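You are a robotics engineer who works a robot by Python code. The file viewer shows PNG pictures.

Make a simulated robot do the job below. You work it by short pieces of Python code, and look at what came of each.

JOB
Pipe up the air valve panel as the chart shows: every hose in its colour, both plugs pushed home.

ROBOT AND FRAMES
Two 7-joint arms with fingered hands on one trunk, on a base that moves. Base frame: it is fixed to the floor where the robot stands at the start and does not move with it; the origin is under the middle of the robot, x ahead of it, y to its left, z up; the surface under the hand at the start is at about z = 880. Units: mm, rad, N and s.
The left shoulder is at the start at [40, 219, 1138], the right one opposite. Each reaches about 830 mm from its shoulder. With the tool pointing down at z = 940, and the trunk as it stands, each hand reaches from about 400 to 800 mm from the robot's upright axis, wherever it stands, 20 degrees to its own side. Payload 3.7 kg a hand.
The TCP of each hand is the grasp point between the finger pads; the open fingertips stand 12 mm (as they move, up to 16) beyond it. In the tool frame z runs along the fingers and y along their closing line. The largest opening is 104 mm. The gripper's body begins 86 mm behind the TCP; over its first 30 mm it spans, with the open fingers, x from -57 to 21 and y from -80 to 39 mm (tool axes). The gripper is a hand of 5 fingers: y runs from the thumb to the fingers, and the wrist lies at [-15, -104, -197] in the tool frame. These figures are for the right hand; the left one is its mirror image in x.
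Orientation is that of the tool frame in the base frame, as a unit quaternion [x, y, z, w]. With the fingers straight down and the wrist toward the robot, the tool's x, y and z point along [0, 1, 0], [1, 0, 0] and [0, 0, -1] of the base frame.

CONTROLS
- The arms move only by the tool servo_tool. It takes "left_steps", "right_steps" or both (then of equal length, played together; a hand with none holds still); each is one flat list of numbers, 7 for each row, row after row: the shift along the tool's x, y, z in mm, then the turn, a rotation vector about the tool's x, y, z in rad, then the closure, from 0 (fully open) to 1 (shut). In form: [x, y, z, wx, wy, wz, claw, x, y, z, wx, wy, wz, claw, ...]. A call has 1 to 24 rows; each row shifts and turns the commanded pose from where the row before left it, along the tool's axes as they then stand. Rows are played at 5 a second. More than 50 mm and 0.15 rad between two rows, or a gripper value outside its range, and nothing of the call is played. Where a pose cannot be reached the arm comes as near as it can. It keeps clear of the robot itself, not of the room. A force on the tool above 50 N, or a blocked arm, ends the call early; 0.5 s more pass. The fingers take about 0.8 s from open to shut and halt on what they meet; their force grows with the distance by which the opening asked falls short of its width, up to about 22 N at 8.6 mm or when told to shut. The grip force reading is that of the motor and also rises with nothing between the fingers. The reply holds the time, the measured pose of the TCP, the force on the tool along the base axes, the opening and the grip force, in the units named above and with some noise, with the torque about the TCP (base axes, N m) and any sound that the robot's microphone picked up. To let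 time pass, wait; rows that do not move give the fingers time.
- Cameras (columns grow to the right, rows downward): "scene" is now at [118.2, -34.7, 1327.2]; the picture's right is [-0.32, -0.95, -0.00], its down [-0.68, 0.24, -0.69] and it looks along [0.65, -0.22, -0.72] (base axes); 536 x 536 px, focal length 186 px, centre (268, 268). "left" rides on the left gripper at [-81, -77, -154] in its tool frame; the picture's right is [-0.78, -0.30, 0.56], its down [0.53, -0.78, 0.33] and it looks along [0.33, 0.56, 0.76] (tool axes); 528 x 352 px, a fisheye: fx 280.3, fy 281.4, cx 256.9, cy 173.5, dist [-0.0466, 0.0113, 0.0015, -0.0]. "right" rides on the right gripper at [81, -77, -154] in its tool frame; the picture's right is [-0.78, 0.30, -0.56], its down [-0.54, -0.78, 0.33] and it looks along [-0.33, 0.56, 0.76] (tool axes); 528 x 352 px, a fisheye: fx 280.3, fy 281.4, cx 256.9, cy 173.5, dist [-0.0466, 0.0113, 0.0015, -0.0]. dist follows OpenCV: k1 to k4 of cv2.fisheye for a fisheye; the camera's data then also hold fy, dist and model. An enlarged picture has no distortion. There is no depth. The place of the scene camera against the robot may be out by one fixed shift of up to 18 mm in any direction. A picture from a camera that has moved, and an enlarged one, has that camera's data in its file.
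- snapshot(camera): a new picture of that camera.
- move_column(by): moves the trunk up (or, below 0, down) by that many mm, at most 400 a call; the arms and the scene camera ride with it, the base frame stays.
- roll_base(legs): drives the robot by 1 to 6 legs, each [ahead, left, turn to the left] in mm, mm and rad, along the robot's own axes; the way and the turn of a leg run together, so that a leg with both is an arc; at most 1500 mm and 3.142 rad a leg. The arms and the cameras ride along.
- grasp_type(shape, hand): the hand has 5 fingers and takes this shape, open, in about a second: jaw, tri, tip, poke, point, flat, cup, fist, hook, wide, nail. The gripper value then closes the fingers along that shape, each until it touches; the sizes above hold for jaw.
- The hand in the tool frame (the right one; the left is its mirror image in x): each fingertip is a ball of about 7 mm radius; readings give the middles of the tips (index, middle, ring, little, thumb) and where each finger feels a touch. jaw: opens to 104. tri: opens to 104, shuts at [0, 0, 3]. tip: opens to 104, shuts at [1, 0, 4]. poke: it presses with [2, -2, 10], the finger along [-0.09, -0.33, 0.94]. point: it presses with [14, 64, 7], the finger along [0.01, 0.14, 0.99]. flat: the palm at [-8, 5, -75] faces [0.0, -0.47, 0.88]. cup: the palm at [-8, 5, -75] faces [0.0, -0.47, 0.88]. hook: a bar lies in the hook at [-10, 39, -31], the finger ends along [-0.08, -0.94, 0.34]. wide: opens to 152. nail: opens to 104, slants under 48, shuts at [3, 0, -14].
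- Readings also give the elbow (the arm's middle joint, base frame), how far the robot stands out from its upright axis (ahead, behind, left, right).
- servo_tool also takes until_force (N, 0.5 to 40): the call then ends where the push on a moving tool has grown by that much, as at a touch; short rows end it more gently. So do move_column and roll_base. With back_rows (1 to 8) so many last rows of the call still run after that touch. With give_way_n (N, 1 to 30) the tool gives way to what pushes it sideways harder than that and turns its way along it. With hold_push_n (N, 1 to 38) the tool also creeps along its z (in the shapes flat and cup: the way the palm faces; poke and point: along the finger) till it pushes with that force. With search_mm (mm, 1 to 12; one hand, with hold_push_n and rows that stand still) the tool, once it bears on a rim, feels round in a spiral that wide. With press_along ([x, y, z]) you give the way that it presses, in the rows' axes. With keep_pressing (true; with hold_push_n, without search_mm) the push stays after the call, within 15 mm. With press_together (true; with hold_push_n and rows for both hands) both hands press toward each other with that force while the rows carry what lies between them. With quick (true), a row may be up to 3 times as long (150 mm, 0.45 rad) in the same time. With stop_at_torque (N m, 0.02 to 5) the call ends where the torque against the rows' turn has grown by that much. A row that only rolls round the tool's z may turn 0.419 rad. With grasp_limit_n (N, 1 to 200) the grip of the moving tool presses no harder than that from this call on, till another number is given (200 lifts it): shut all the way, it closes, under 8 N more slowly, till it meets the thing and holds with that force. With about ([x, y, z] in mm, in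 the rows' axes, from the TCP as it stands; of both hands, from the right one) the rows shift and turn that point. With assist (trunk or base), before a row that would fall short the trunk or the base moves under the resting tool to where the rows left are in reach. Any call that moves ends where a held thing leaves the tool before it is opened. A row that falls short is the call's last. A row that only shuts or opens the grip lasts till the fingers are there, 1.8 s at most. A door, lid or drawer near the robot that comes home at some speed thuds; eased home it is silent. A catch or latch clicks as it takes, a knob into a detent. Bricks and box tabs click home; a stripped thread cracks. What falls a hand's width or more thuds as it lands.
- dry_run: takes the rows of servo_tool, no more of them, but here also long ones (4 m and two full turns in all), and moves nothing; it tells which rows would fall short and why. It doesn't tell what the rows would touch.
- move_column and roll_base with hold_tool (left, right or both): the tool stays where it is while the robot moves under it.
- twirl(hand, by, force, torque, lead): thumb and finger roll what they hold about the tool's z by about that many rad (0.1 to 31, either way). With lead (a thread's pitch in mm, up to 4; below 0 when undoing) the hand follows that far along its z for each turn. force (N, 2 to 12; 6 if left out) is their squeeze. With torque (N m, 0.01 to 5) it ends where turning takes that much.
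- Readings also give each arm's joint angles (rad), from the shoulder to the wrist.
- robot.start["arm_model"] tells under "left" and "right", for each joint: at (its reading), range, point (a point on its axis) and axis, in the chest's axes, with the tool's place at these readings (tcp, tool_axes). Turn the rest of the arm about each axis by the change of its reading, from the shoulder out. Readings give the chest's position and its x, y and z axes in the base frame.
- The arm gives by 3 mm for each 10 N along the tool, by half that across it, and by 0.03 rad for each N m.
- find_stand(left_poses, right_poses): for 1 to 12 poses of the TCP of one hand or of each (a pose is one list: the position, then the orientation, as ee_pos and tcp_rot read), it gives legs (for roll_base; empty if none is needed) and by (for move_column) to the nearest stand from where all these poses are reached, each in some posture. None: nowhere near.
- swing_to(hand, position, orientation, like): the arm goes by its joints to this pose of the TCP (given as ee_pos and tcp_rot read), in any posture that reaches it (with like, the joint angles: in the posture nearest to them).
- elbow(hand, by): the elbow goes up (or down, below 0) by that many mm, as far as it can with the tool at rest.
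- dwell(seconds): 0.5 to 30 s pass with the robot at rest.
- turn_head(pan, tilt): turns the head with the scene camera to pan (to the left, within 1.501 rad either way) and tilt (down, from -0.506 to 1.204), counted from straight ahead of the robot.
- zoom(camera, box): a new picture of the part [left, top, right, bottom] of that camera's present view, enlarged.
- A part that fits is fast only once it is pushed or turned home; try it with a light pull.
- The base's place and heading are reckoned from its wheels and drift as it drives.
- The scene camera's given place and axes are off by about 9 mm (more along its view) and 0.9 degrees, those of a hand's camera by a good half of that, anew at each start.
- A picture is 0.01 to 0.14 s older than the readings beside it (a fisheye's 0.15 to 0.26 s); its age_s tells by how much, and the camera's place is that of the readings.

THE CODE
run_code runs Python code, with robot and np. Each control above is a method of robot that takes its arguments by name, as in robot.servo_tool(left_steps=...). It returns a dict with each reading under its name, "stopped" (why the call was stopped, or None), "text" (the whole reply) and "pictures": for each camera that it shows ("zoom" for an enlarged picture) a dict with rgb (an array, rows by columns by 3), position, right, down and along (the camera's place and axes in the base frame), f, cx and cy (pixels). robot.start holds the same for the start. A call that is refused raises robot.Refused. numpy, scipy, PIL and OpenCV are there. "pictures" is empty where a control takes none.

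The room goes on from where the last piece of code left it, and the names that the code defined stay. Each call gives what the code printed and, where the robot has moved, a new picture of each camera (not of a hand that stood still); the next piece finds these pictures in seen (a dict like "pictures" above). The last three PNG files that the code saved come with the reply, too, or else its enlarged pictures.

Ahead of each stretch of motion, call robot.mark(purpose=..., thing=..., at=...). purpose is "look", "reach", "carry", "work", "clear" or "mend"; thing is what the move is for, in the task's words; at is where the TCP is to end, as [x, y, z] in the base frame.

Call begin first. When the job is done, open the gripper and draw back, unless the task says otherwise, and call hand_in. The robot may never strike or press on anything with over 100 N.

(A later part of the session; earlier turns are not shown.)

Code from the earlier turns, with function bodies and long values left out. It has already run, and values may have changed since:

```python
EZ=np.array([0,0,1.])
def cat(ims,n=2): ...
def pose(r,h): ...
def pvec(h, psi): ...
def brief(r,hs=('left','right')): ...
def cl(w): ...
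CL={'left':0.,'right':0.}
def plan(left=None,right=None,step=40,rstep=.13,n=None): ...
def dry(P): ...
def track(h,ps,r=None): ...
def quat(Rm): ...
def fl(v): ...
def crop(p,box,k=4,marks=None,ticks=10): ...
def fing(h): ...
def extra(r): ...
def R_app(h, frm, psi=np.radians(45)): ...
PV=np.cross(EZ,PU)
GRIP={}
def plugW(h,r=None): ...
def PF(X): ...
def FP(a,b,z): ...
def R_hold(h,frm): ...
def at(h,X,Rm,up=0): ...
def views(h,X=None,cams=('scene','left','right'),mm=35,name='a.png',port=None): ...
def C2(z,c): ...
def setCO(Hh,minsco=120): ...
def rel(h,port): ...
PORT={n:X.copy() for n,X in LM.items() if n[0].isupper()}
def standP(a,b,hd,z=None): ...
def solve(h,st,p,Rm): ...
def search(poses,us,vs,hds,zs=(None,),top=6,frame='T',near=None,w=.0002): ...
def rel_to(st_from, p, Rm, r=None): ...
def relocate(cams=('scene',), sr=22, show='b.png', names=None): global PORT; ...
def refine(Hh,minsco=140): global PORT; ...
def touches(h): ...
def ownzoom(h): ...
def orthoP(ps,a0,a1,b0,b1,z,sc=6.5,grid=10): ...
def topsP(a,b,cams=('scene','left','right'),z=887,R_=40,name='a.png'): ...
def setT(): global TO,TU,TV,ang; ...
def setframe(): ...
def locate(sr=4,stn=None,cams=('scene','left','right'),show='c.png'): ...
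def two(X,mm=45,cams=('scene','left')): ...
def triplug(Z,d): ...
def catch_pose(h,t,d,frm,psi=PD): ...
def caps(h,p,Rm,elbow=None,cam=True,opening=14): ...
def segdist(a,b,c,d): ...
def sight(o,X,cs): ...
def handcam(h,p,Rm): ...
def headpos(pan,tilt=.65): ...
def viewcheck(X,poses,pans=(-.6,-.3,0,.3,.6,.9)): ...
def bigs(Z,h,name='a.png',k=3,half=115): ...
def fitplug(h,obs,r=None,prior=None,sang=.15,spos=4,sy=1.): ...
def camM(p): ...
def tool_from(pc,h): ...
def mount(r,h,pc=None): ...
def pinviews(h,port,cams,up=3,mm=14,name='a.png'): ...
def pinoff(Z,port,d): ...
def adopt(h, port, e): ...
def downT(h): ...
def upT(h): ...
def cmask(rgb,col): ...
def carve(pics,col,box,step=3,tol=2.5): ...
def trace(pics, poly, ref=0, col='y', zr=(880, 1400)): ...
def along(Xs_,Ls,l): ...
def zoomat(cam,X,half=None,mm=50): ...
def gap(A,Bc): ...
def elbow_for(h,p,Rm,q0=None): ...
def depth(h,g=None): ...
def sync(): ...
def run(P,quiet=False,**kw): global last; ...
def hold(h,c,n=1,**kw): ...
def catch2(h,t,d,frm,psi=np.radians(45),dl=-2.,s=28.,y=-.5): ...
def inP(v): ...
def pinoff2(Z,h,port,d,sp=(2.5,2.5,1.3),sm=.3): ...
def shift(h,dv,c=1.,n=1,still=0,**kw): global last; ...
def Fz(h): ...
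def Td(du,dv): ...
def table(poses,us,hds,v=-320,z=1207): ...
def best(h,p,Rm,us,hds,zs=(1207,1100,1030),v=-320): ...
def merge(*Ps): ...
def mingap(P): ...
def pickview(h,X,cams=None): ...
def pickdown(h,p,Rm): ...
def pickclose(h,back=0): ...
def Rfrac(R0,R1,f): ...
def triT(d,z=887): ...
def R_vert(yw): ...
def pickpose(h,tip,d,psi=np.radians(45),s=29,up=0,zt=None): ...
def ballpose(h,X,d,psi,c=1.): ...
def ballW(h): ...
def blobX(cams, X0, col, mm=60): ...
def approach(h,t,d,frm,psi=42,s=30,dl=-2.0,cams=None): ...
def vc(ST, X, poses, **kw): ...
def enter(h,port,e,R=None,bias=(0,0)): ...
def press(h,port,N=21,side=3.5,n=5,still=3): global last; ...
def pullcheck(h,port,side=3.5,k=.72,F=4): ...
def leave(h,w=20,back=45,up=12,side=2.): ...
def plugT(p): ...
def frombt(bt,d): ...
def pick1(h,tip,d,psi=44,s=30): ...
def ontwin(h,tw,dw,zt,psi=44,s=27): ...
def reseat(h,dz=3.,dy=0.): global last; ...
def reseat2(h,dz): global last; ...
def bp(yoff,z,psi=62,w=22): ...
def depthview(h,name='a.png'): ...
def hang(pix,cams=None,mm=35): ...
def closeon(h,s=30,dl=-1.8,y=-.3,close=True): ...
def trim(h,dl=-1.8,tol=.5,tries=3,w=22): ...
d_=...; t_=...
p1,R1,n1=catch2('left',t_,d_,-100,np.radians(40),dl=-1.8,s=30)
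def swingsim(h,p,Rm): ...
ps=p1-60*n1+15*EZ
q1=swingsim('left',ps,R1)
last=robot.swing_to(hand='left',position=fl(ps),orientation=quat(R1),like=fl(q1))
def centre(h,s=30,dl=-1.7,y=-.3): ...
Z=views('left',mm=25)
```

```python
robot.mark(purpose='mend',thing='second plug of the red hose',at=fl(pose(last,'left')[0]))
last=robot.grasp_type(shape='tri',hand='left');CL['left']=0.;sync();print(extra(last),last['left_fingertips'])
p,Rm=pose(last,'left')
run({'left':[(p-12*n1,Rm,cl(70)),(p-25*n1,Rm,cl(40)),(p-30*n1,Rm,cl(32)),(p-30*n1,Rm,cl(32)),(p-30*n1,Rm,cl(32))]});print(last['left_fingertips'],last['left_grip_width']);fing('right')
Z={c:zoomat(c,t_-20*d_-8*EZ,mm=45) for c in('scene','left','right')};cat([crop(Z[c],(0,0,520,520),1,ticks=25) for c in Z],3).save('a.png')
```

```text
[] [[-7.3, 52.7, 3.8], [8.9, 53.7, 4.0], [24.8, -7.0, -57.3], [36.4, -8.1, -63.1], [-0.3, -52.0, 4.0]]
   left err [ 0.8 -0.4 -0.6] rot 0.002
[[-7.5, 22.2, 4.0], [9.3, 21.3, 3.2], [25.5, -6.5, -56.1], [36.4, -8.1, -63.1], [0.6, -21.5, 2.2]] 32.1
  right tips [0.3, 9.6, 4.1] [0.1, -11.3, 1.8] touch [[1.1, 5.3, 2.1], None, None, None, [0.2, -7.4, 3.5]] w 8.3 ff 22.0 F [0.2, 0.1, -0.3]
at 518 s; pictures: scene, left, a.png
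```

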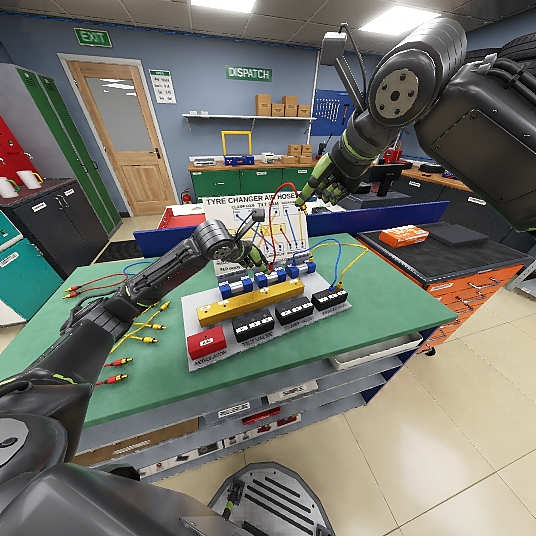

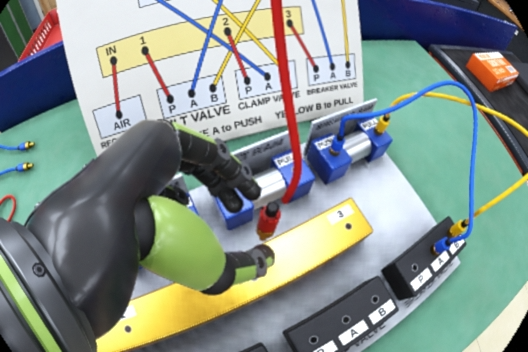

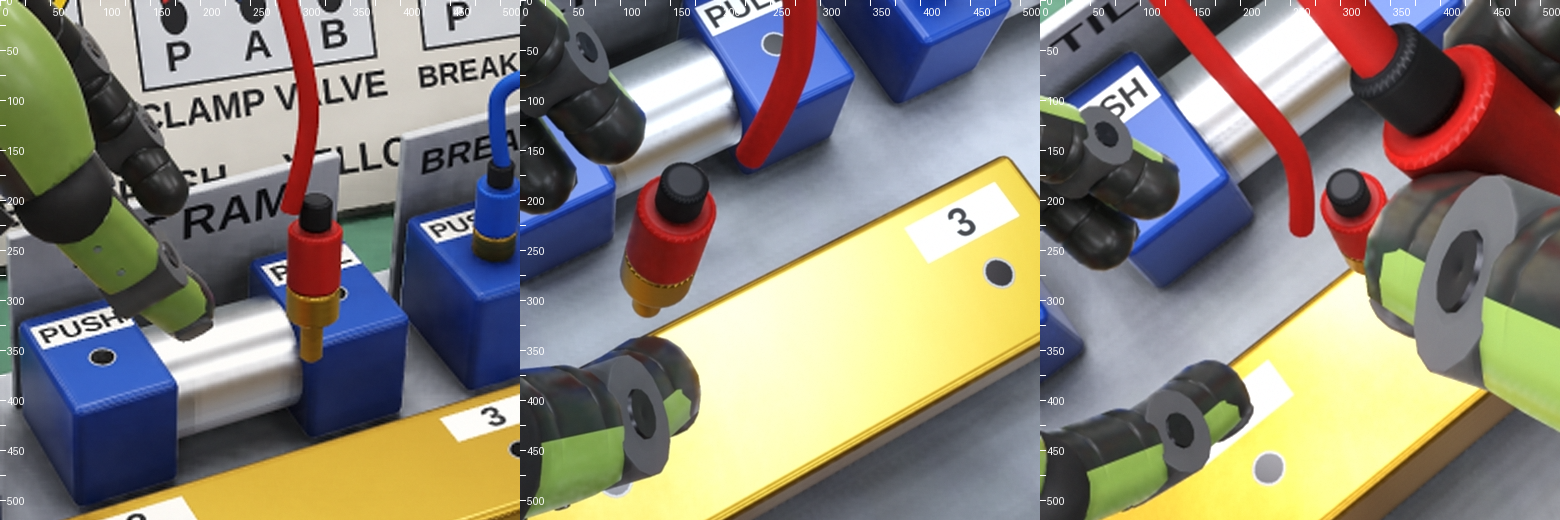

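```python
last=robot.dwell(seconds=2.5);sync();fing('right')
Z={c:zoomat(c,t_-20*d_-10*EZ,mm=40) for c in('scene','left','right')};cat([crop(Z[c],(0,0,520,520),1,ticks=25) for c in Z],3).save('a.png')
```

```text
right tips [0.3, 9.6, 4.1] [0.1, -11.3, 1.8] touch [[0.3, 5.7, 2.3], None, None, None, [0.2, -6.6, 3.2]] w 8.3 ff 22.0 F [-0.6, 0.5, -0.3]
at 522 s; pictures: scene, a.png
```

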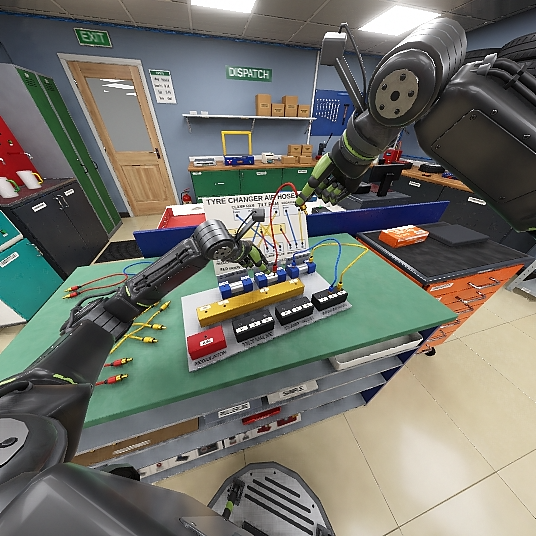

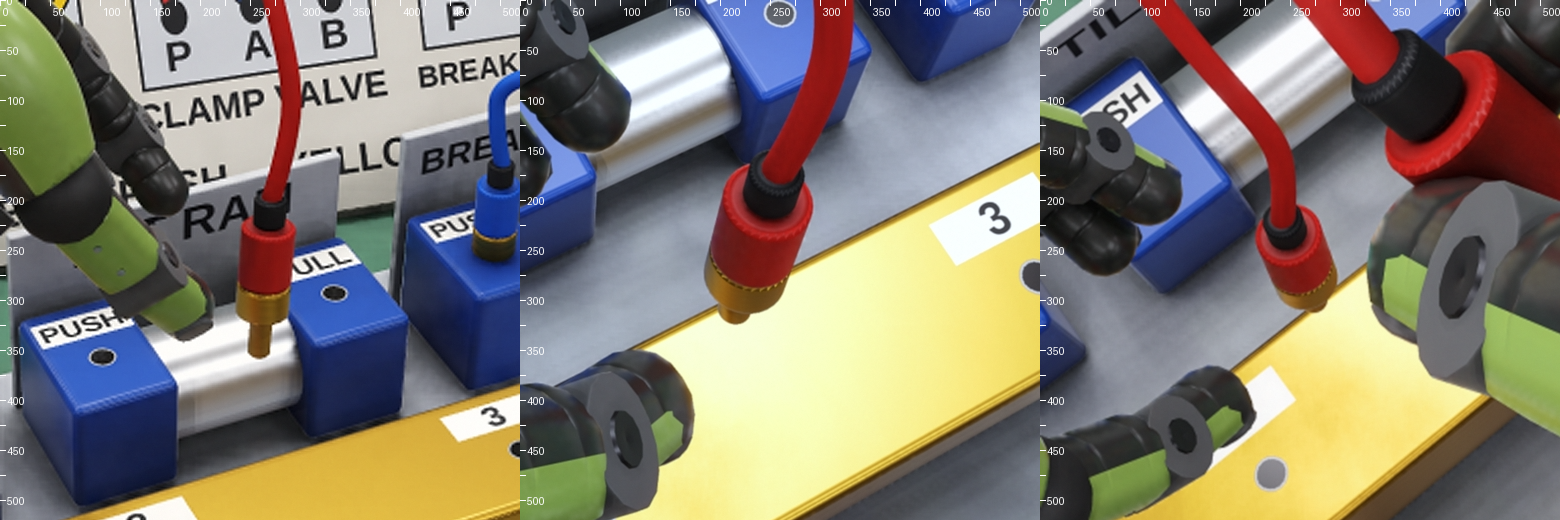

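```python
t_,d_=triplug(Z,{'scene':((259,354),(271,203)),'left':((215,311),(255,172)),'right':((274,301),(242,220))})
for f in(-100,-120,-140):
  for ps in(30,36):
    p1,R1,n1=catch2('left',t_,d_,f,np.radians(ps),dl=-2.2,s=31);e=elbow_for('left',p1,R1);cs=caps('left',p1,R1,e[0],opening=30)
    print(f,ps,'margin %.2f'%e[1],'gap %.0f %d %d'%gap(cs,caps('right',*pose(last,'right'),last['right_elbow'])),'chart',max(PF(x)[1]+r-(236+.45*(x[2]-880)) for a,b,r in cs for x in(a,b)).round())
```

```text
tip [239.4  93.1 982.6] dir [-0.09 -0.12 -0.99] len 44.7 [0.2, 0.9, 1.0] [0.1, 0.5, 0.6]
-100 30 margin 0.36 gap 6 15 0 chart -163.0
-100 36 margin 0.44 gap 17 15 0 chart -161.0
-120 30 margin 0.62 gap 26 15 0 chart -142.0
-120 36 margin 0.71 gap 44 15 0 chart -139.0
-140 30 margin 0.74 gap 53 15 0 chart -129.0
-140 36 margin 0.80 gap 73 15 0 chart -121.0
at 522 s; pictures: none, as the robot has not moved
```

```python
Z=approach('left',t_,d_,-122,psi=32,dl=-2.2,s=31)
```

```text
track left end [ 1.13  0.82 -0.87  1.74  1.13 -1.29  1.18] min margin 0.55 maxerr 0.0
  min hand gap 35 at row 5
   left err [-0.4  1.3  0.1] rot 0.003
  left tips [-7.7, 23.3, 4.4] [-0.1, -23.2, 3.0] touch None w 29.7 ff 0.0 F [0.4, -0.1, 0.3]
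views ['scene', 'left', 'right']
at 524 s; pictures: scene, left, a.png
```

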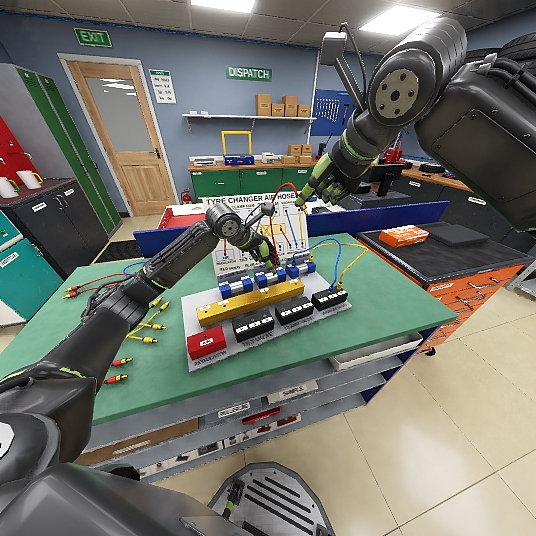

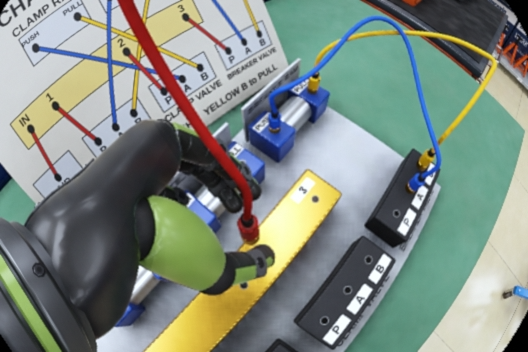

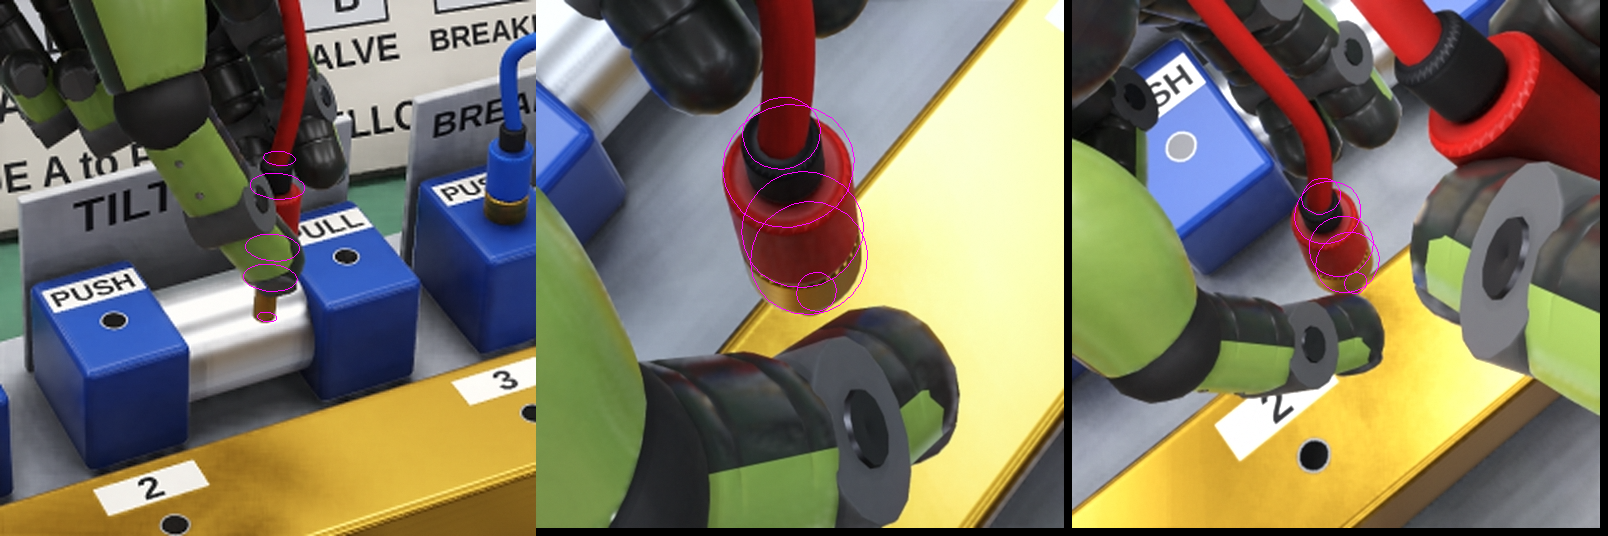

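```python
def fing(h):
    ft=last[h+'_fingertips'];print(' ',h,'tips',ft[0],ft[1] if last[h+'_shape']=='tri' else '',ft[4],'touch',last.get(h+'_touch'),'w',last[h+'_grip_width'],'ff',last[h+'_finger_force'],'F',last[h+'_ft_force'])
hold('left',cl(20),n=1);hold('left',1.,n=2,grasp_limit_n=200);fing('left')
Z=views('left',mm=25)
```

```text
left tips [-8.2, 4.2, 3.6] [7.1, 12.4, 5.1] [-2.0, -9.0, 2.2] touch [[-5.8, 4.5, -0.4], [6.2, 9.8, 4.8], None, None, [-0.4, -3.6, 2.5]] w 4.1 ff 18.1 F [0.5, -0.6, 0.3]
views ['scene', 'left', 'right']
at 529 s; pictures: scene, left, a.png
```

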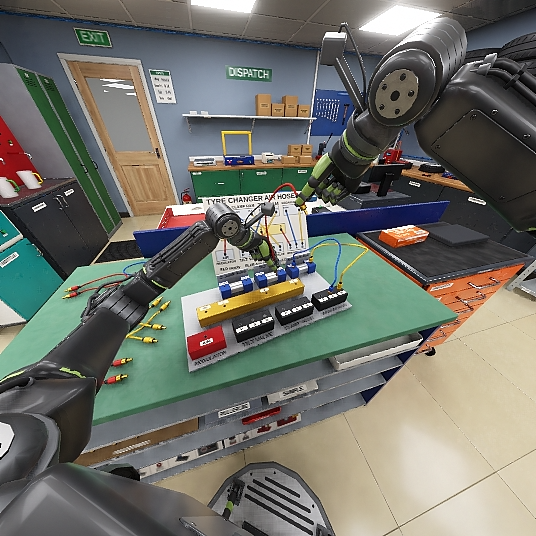

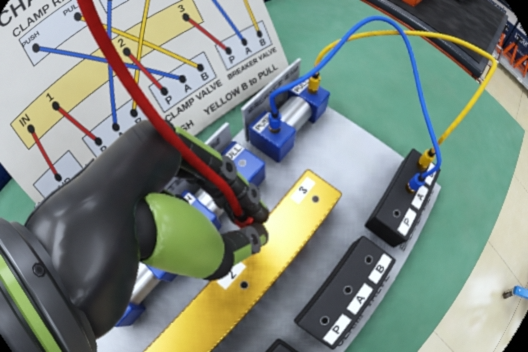

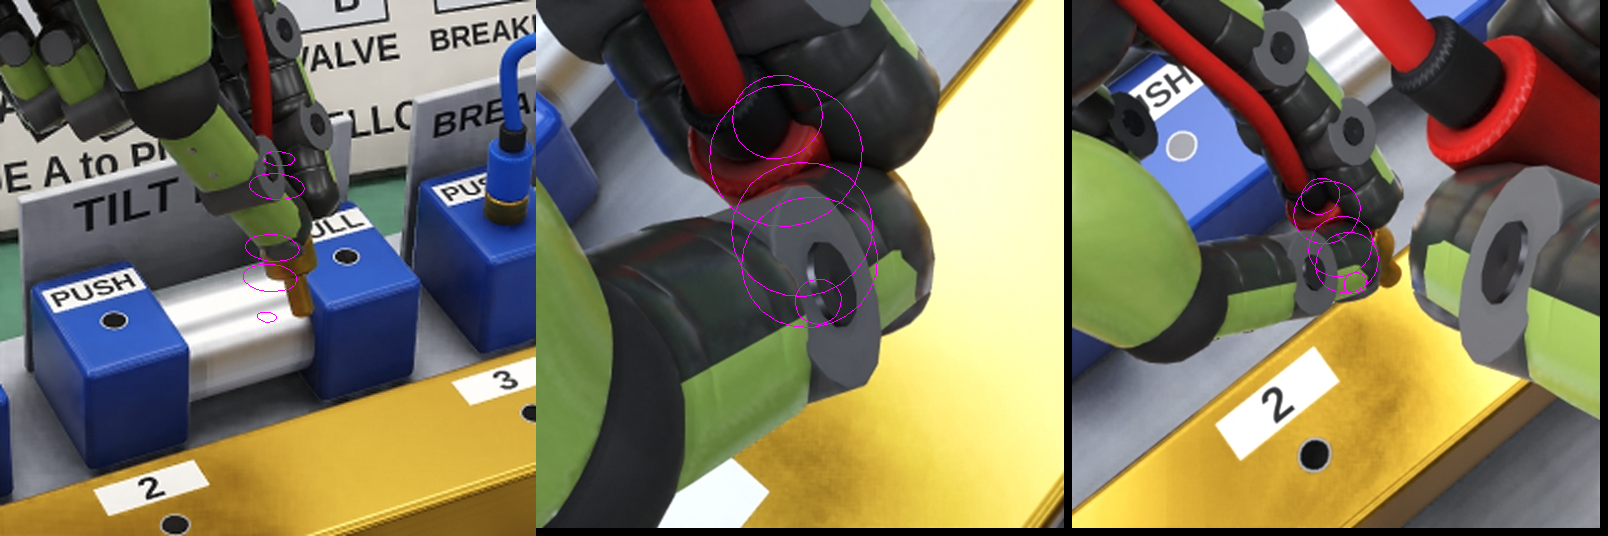

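```python
fitplug('left',[(Z['left'],'left',47,(186,110)),(Z['left'],'left',39,(222,148)),(Z['scene'],'scene',0,(303,312)),(Z['scene'],'scene',12,(294,274)),(Z['right'],'right',47,(228,190)),(Z['right'],'right',0,(319,272))],sang=.5,sy=5);depth('left')
Z=views('left',mm=25)
GRIP['right']=(np.array([.6,-.7,3.8])+31*pvec('right',np.radians(72))-1.5*np.array([.31,0,.95]),pvec('right',np.radians(72)))
Z2=views('right',mm=30,name='b.png')
```

```text
left tip [ 8.8  0.  31.6] centre [0.7 0.7 2.8] y0 -1.0 psi 15.8 side -1.3 res/sigma [ 0.3  0.2  0.2 -0.4 -1.2  0.1 -0.8 -0.8 -0.   0.1  1.5 -0.1]
   left depth offset -1.5 (+ is outward), grip 29.3 from tip, y 0.7
views ['scene', 'left', 'right']
views ['scene', 'right']
at 529 s; pictures: a.png, b.png
```

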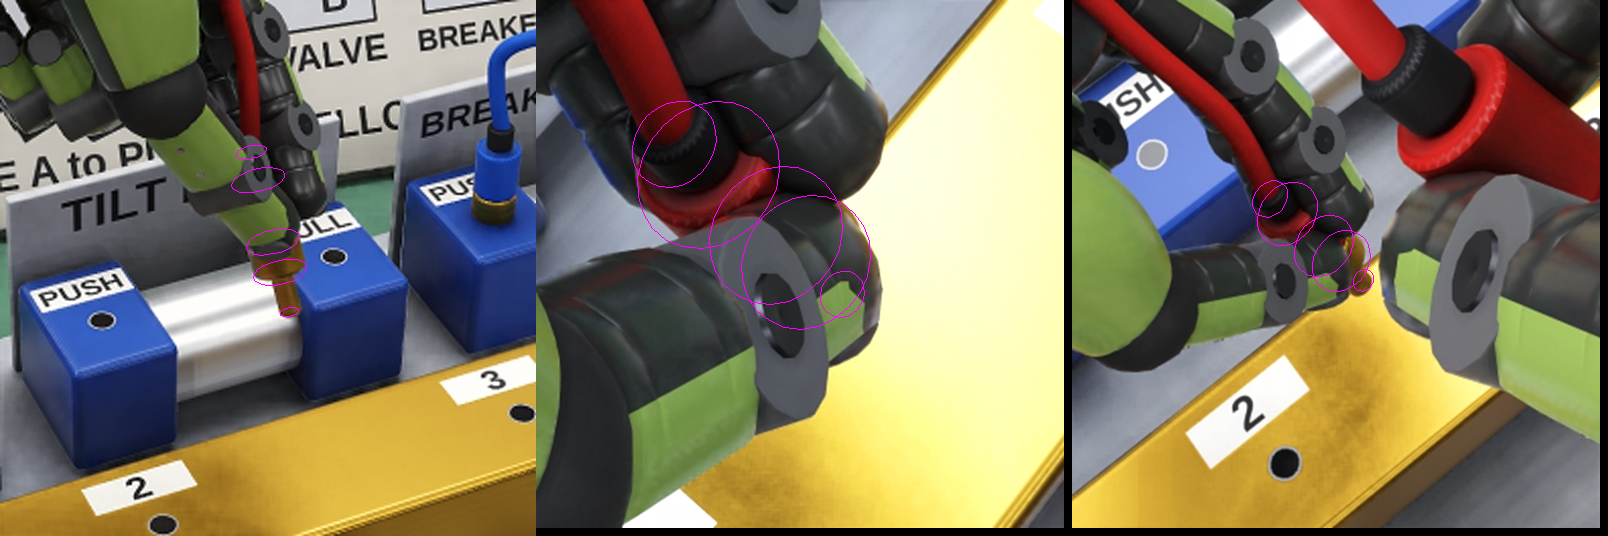

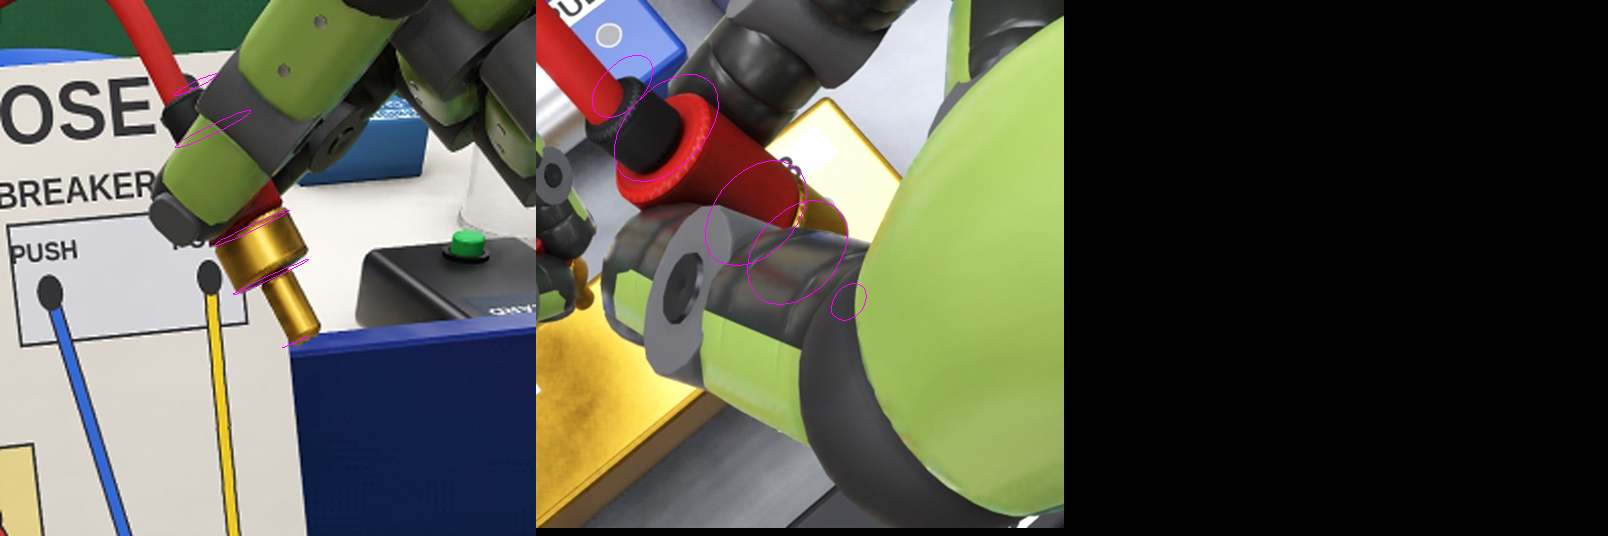

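```python
fitplug('right',[(Z2['right'],'right',47,(77,110)),(Z2['right'],'right',39,(129,148)),(Z2['scene'],'scene',0,(309,338)),(Z2['scene'],'scene',47,(180,88))],sang=.3);depth('right')
for f in(-80,-110,-140):
    print(f);viewcheck(PORT['M3']+3*EZ,{'left':at('left',PORT['M3'],R_hold('left',f),3)[:2],'right':at('right',FP(385,-75,1010),R_app('right',35,np.radians(62)))[:2]},pans=(-.3,0,.3,.6))
for f in(0,20):
    pr=at('right',PORT['P3'],R_hold('right',f),-14);print(f,[(np.round(PF(x)).tolist(),r) for a,b,r in caps('right',*pr[:2]) for x in(a,b) if x[2]-r<935])
    viewcheck(PORT['P3']+3*EZ,{'right':at('right',PORT['P3'],R_hold('right',f),3)[:2],'left':(FP(245,100,1000),R_app('left',-110,np.radians(50)))},pans=(-.3,0,.3,.6))
```

```text
right tip [-29.9   2.   10.6] centre [-1.1 -1.4  3.1] y0 -0.8 psi 75.5 side 6.6 res/sigma [-0.5  0.  -0.8 -0.5 -0.3 -0.5  1.2  1.2]
   right depth offset -1.1 (+ is outward), grip 31.3 from tip, y -1.6
-80
  margins {'left': ('0.09', '0'), 'right': ('0.50', '0')}
  scene sight by pan {-0.3: 8.9, 0: 0.6, 0.3: -6.4, 0.6: -11.2}
  cam left px [270.8 236.4] sight -3.9 az 124 el 66 dist 220
  cam right px [195.5 233. ] sight 5.3 az 101 el 42 dist 380
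  hand gap 86
-110
  margins {'left': ('0.46', '0'), 'right': ('0.50', '0')}
  scene sight by pan {-0.3: 5.2, 0: 5.1, 0.3: 5.4, 0.6: 6.1}
  cam left px [270.8 236.4] sight -3.9 az 94 el 66 dist 220
  cam right px [195.5 233. ] sight 7.4 az 101 el 42 dist 380
  hand gap 102
-140
  margins {'left': ('0.81', '0'), 'right': ('0.50', '0')}
  scene sight by pan {-0.3: 6.0, 0: 5.3, 0.3: 4.9, 0.6: 5.0}
  cam left px [270.8 236.4] sight -3.9 az 64 el 66 dist 220
  cam right px [195.5 233. ] sight 12.3 az 101 el 42 dist 380
  hand gap 129
0 [([389.0, -56.0, 931.0], 9), ([364.0, -54.0, 934.0], 9), ([385.0, -70.0, 916.0], 9), ([360.0, -65.0, 925.0], 9), ([389.0, -56.0, 931.0], 10), ([383.0, -102.0, 943.0], 10), ([385.0, -70.0, 916.0], 10), ([379.0, -106.0, 926.0], 10), ([370.0, -113.0, 940.0], 24)]
  margins {'right': ('0.52', '0'), 'left': ('0.56', '0')}
  scene sight by pan {-0.3: -9.1, 0: -6.0, 0.3: -3.6, 0.6: -1.3}
  cam right px [280.8 243.4] sight -6.2 az 65 el 47 dist 214
  cam left px [383.3 272.3] sight 6.2 az -14 el 47 dist 310
  hand gap 126
20 [([407.0, -43.0, 931.0], 9), ([383.0, -49.0, 934.0], 9), ([407.0, -58.0, 916.0], 9), ([383.0, -62.0, 925.0], 9), ([407.0, -43.0, 931.0], 10), ([416.0, -88.0, 943.0], 10), ([407.0, -58.0, 916.0], 10), ([414.0, -94.0, 926.0], 10), ([408.0, -103.0, 940.0], 24)]
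  margins {'right': ('0.69', '0'), 'left': ('0.56', '0')}
  scene sight by pan {-0.3: 2.0, 0: 3.3, 0.3: 4.4, 0.6: 5.6}
  cam right px [280.8 243.4] sight -6.2 az 85 el 47 dist 214
  cam left px [383.3 272.3] sight 8.0 az -14 el 47 dist 310
  hand gap 128
at 529 s; pictures: none, as the robot has not moved
```

```python
RL=R_hold('left',-125);Rr=R_app('right',28,np.radians(66))
PL=plan(left=[at('left',FP(275,88,985),Rfrac(pose(last,'left')[1],RL,.7)),at('left',PORT['M3'],RL,22),at('left',PORT['M3'],RL,4)],n=[5,4,3])
PR=plan(right=[at('right',FP(330,-45,1130),Rfrac(pose(last,'right')[1],Rr,.4)),at('right',FP(372,-65,1030),Rr),at('right',FP(372,-65,1005),Rr)],n=[5,4,3])
P=merge(PL,PR);track('left',P['left']);track('right',P['right']);mingap(P)
robot.mark(purpose='carry',thing='red hose to manifold port 3 and BREAKER VALVE P',at=fl(PL['left'][-1][0]))
run(P);last=robot.turn_head(pan=0.,tilt=.65);sync();fing('left');fing('right');rel('left','M3')
Z=pinviews('left','M3',('scene','right'));Z2=views('left',mm=30,name='b.png')
```

```text
track left end [ 1.27  0.59 -1.2   1.62  0.82 -1.26  1.22] min margin 0.61 maxerr 0.0
  track right end [ 0.83  0.72 -0.91  2.08  0.44 -0.86  2.01] min margin 0.42 maxerr 0.0
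  min hand gap 35 at row 0
   left err [ 0.8 -1.5  1.1] rot 0.002
   right err [ 0.6 -0.5  1.2] rot 0.002
  left tips [-8.9, 3.4, 2.5] [9.1, 2.6, 2.7] [-2.4, 0.2, -0.7] touch [[-7.9, 5.8, -2.9], [4.2, 8.9, -1.8], None, None, None] w 0.1 ff 15.1 F [0.3, -0.4, -0.1]
  right tips [1.0, 9.7, 2.9]  [0.1, -11.3, 1.8] touch [[0.5, 6.3, 2.6], None, None, None, [-0.3, -6.1, 3.8]] w 8.9 ff 22.4 F [-0.7, -1.9, -0.8]
   left M3 pin [ 0.4 -1.4  4.7] tilt -0.0 0.1 F [ 0.3 -0.4 -0.1]
views ['scene', 'left', 'right']
at 534 s; pictures: scene, right, left, a.png, b.png
```

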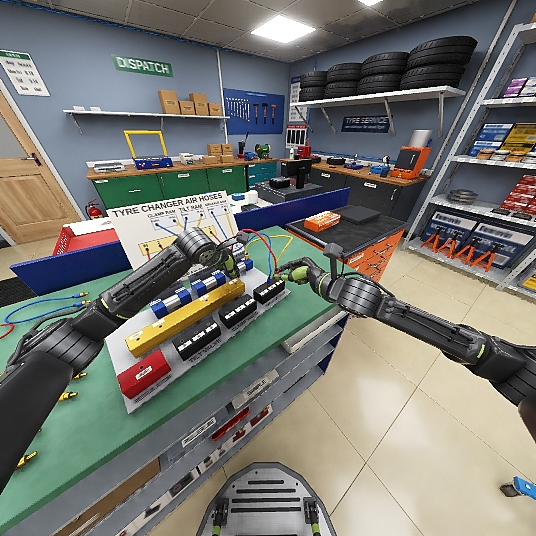

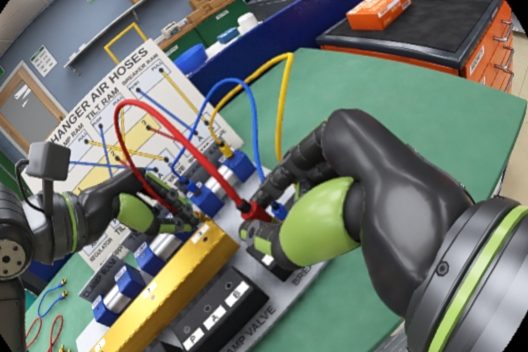

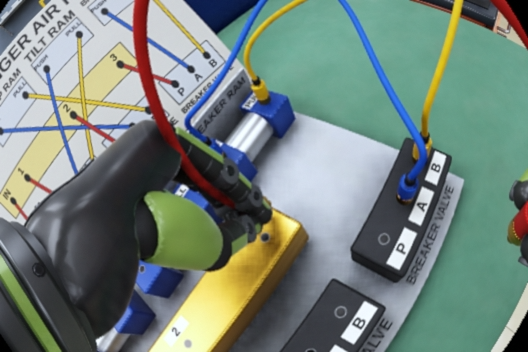

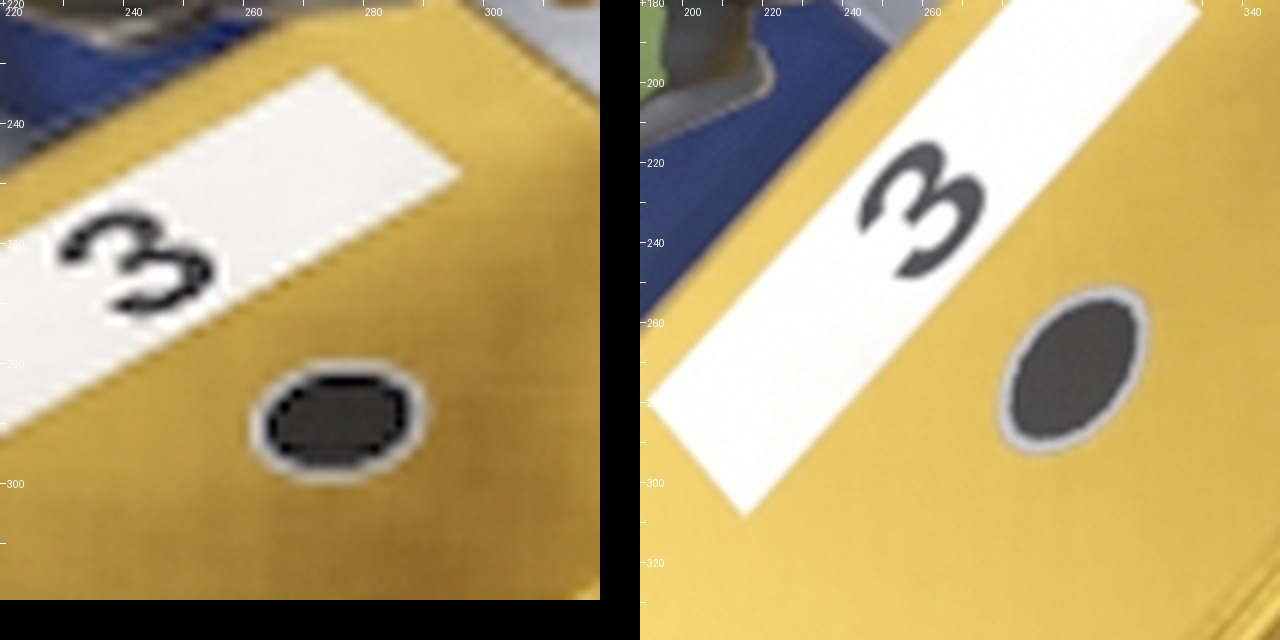

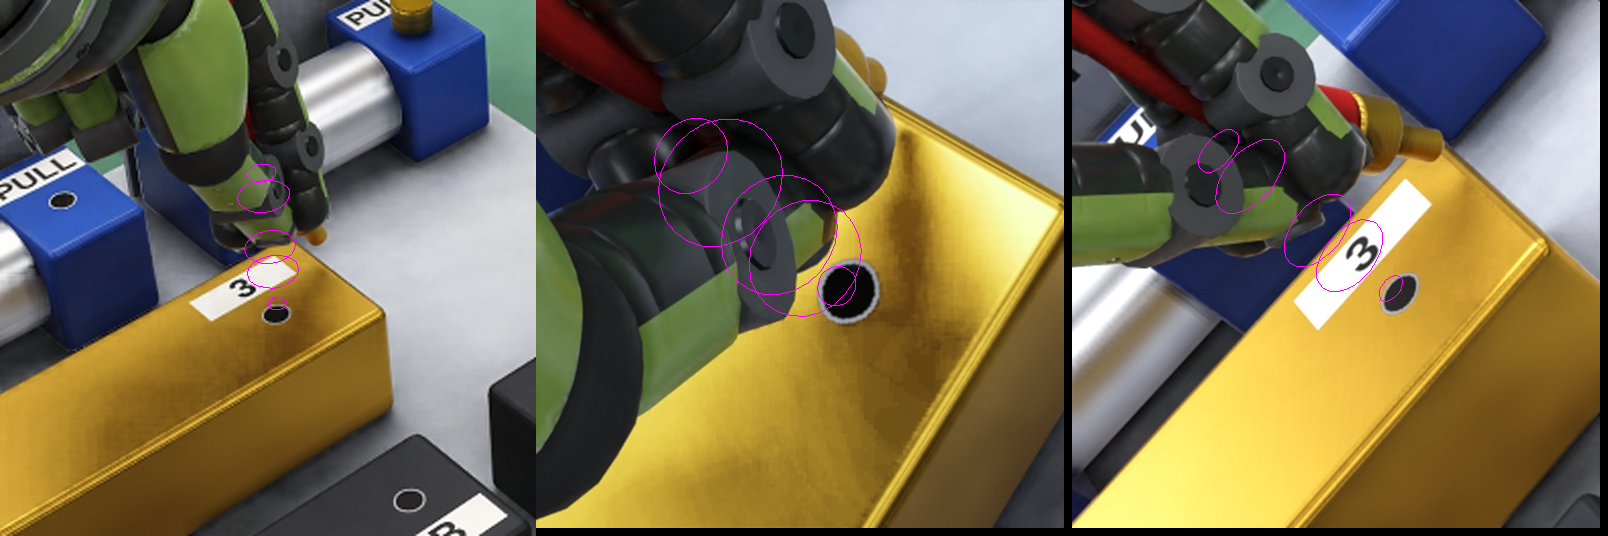

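```python
Z2=views('right',mm=30,name='b.png');fing('left')
```

```text
views ['scene', 'left', 'right']
  left tips [-8.9, 3.4, 2.5] [9.1, 2.6, 2.7] [-2.4, 0.2, -0.7] touch [[-7.9, 5.8, -2.9], [4.2, 8.9, -1.8], None, None, None] w 0.1 ff 15.1 F [0.3, -0.4, -0.1]
at 534 s; pictures: b.png
```

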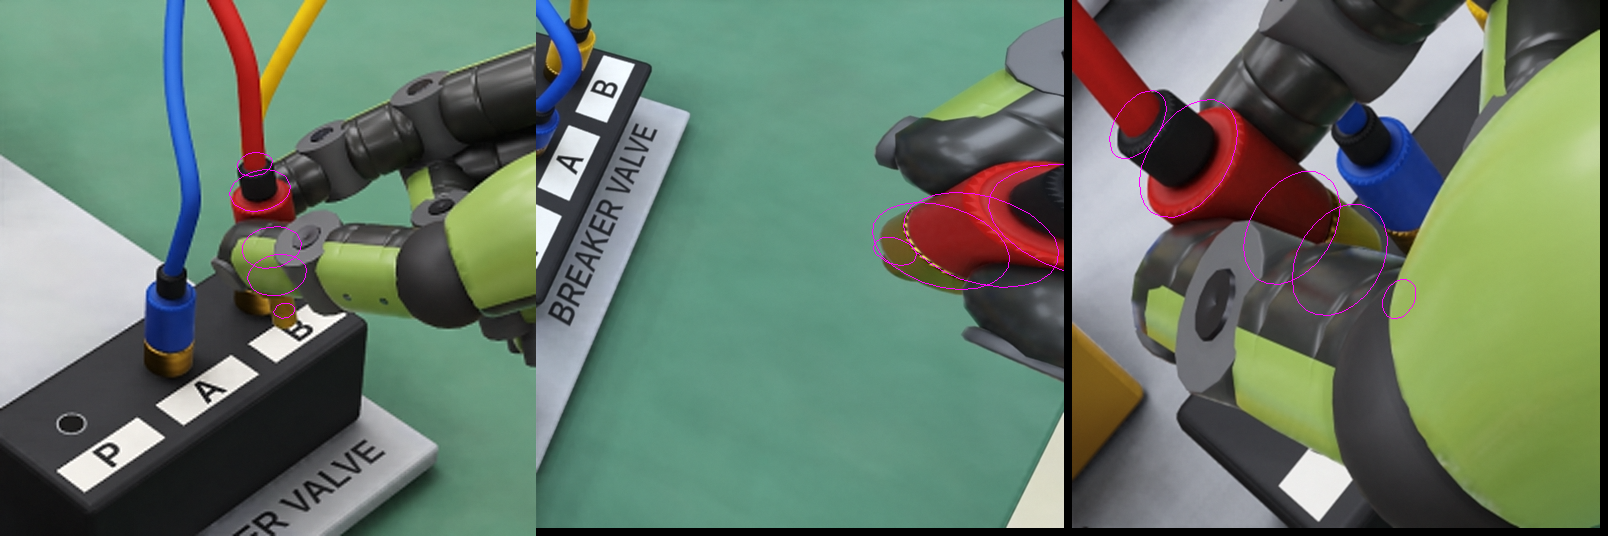

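```python
fitplug('right',[(Z2['right'],'right',47,(76,124)),(Z2['right'],'right',39,(123,162)),(Z2['scene'],'scene',0,(286,321)),(Z2['scene'],'scene',47,(256,171)),(Z2['scene'],'scene',39,(262,195))],sang=.2);depth('right')
RR=R_hold('right',18)
robot.mark(purpose='carry',thing='red plug to BREAKER VALVE P',at=fl(at('right',PORT['P3'],RR,3)[0]))
P=plan(right=[at('right',PORT['P3']-18*PV,RR,32),at('right',PORT['P3'],RR,12),at('right',PORT['P3'],RR,4)],step=16);mingap(P)
run(P);rel('right','P3');fing('right')
Z=pinviews('right','P3',('scene','left'));Z2=views('right',mm=30,name='b.png')
```

```text
right tip [-32.4   1.2  10.9] centre [-3.3 -0.9  3.8] y0 -0.4 psi 76.4 side 4.0 res/sigma [ 0.4  0.2  0.6  0.   0.  -0.1 -0.1 -0.7 -0.3  0.4]
   right depth offset -0.9 (+ is outward), grip 33.7 from tip, y -1.1
  min hand gap 66 at row 6
   right err [ 0.3 -0.4 -1. ] rot 0.003
   right P3 pin [ 0.4 -0.3  3. ] tilt 0.1 0.1 F [-0.1  0.1 -0.7]
  right tips [1.9, 10.0, 2.9]  [0.1, -11.3, 1.8] touch [[2.5, 5.7, 2.6], None, None, None, [1.0, -6.8, 3.0]] w 8.9 ff 22.2 F [-0.1, 0.1, -0.7]
views ['scene', 'left', 'right']
at 535 s; pictures: scene, right, a.png, b.png
```

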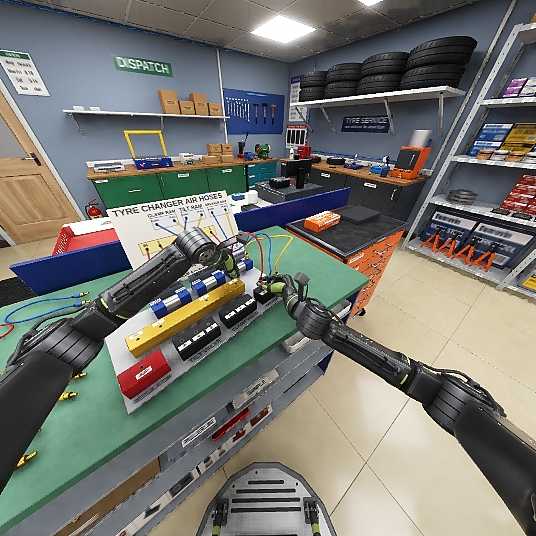

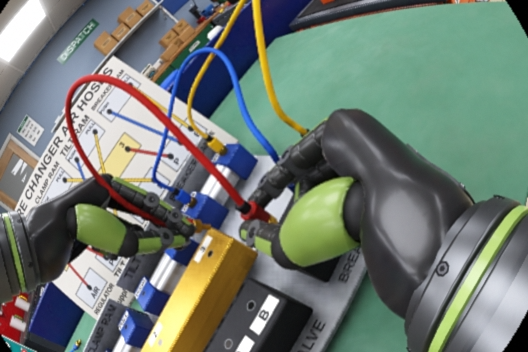

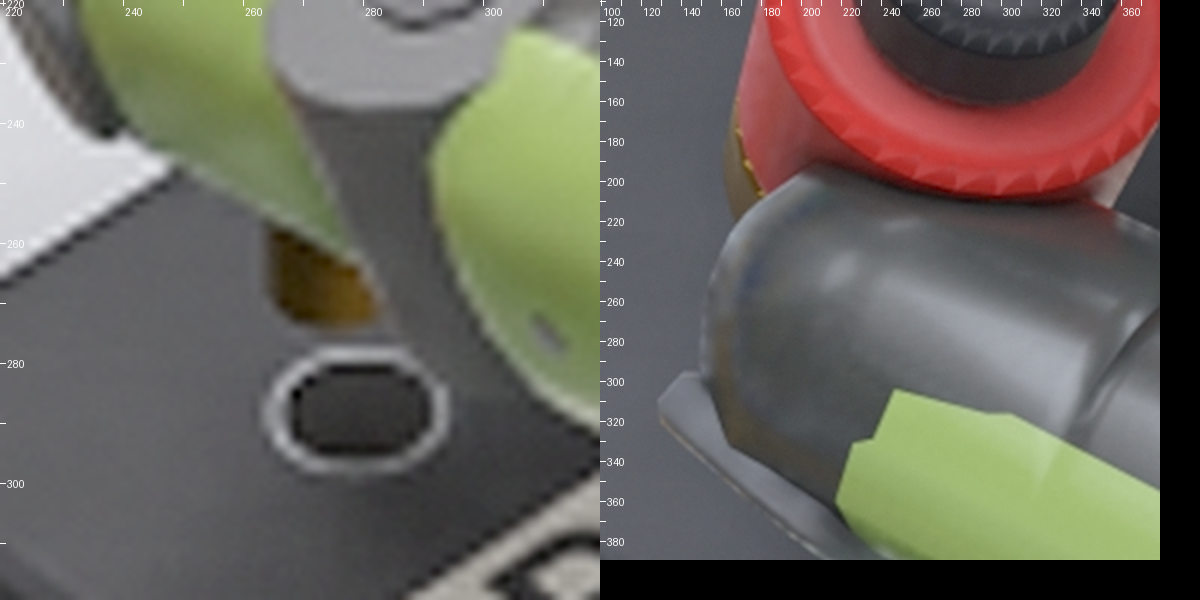

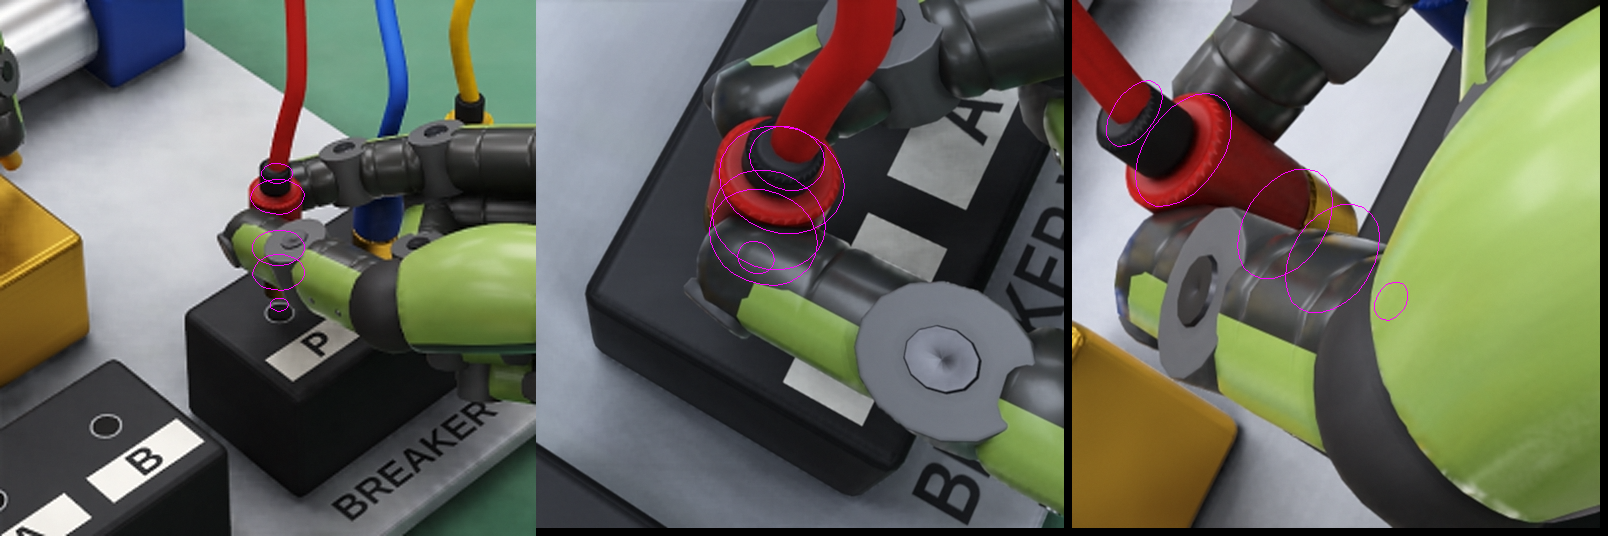

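```python
brief(last) if 'brief' in globals() else None
```

```text
t 535.4 stopped None base T [ 542.9 -320.9] hd 54.8 chest z 1170.1
  left T [801.7 234.3 968.3] F [-0.1, -0.6, -1.0] w 0.1 ff 15.5 q [ 1.09  0.51 -0.92  1.63  0.69 -1.4   1.08]
  right T [858.8 158.8 967.6] F [-0.1, 0.1, -0.7] w 8.9 ff 22.2 q [ 0.71  0.48 -1.02  1.84 -0.12 -0.77  2.46]
at 535 s; pictures: none, as the robot has not moved
```

```python
Z2=views('right',name='b.png',port='P3')
Z=pinviews('right','P3',('scene','left','right'))
rel('right','P3');fing('right');print(GRIP['right'])
```

```text
views ['scene', 'left', 'right']
   right P3 pin [ 0.4 -0.3  3. ] tilt 0.1 0.1 F [-0.1  0.1 -0.7]
  right tips [1.9, 10.0, 2.9]  [0.1, -11.3, 1.8] touch [[2.5, 5.7, 2.6], None, None, None, [1.0, -6.8, 3.0]] w 8.9 ff 22.2 F [-0.1, 0.1, -0.7]
(array([-32.4,   1.2,  10.9]), array([-1. ,  0.1,  0.2]))
at 535 s; pictures: b.png, a.png
```

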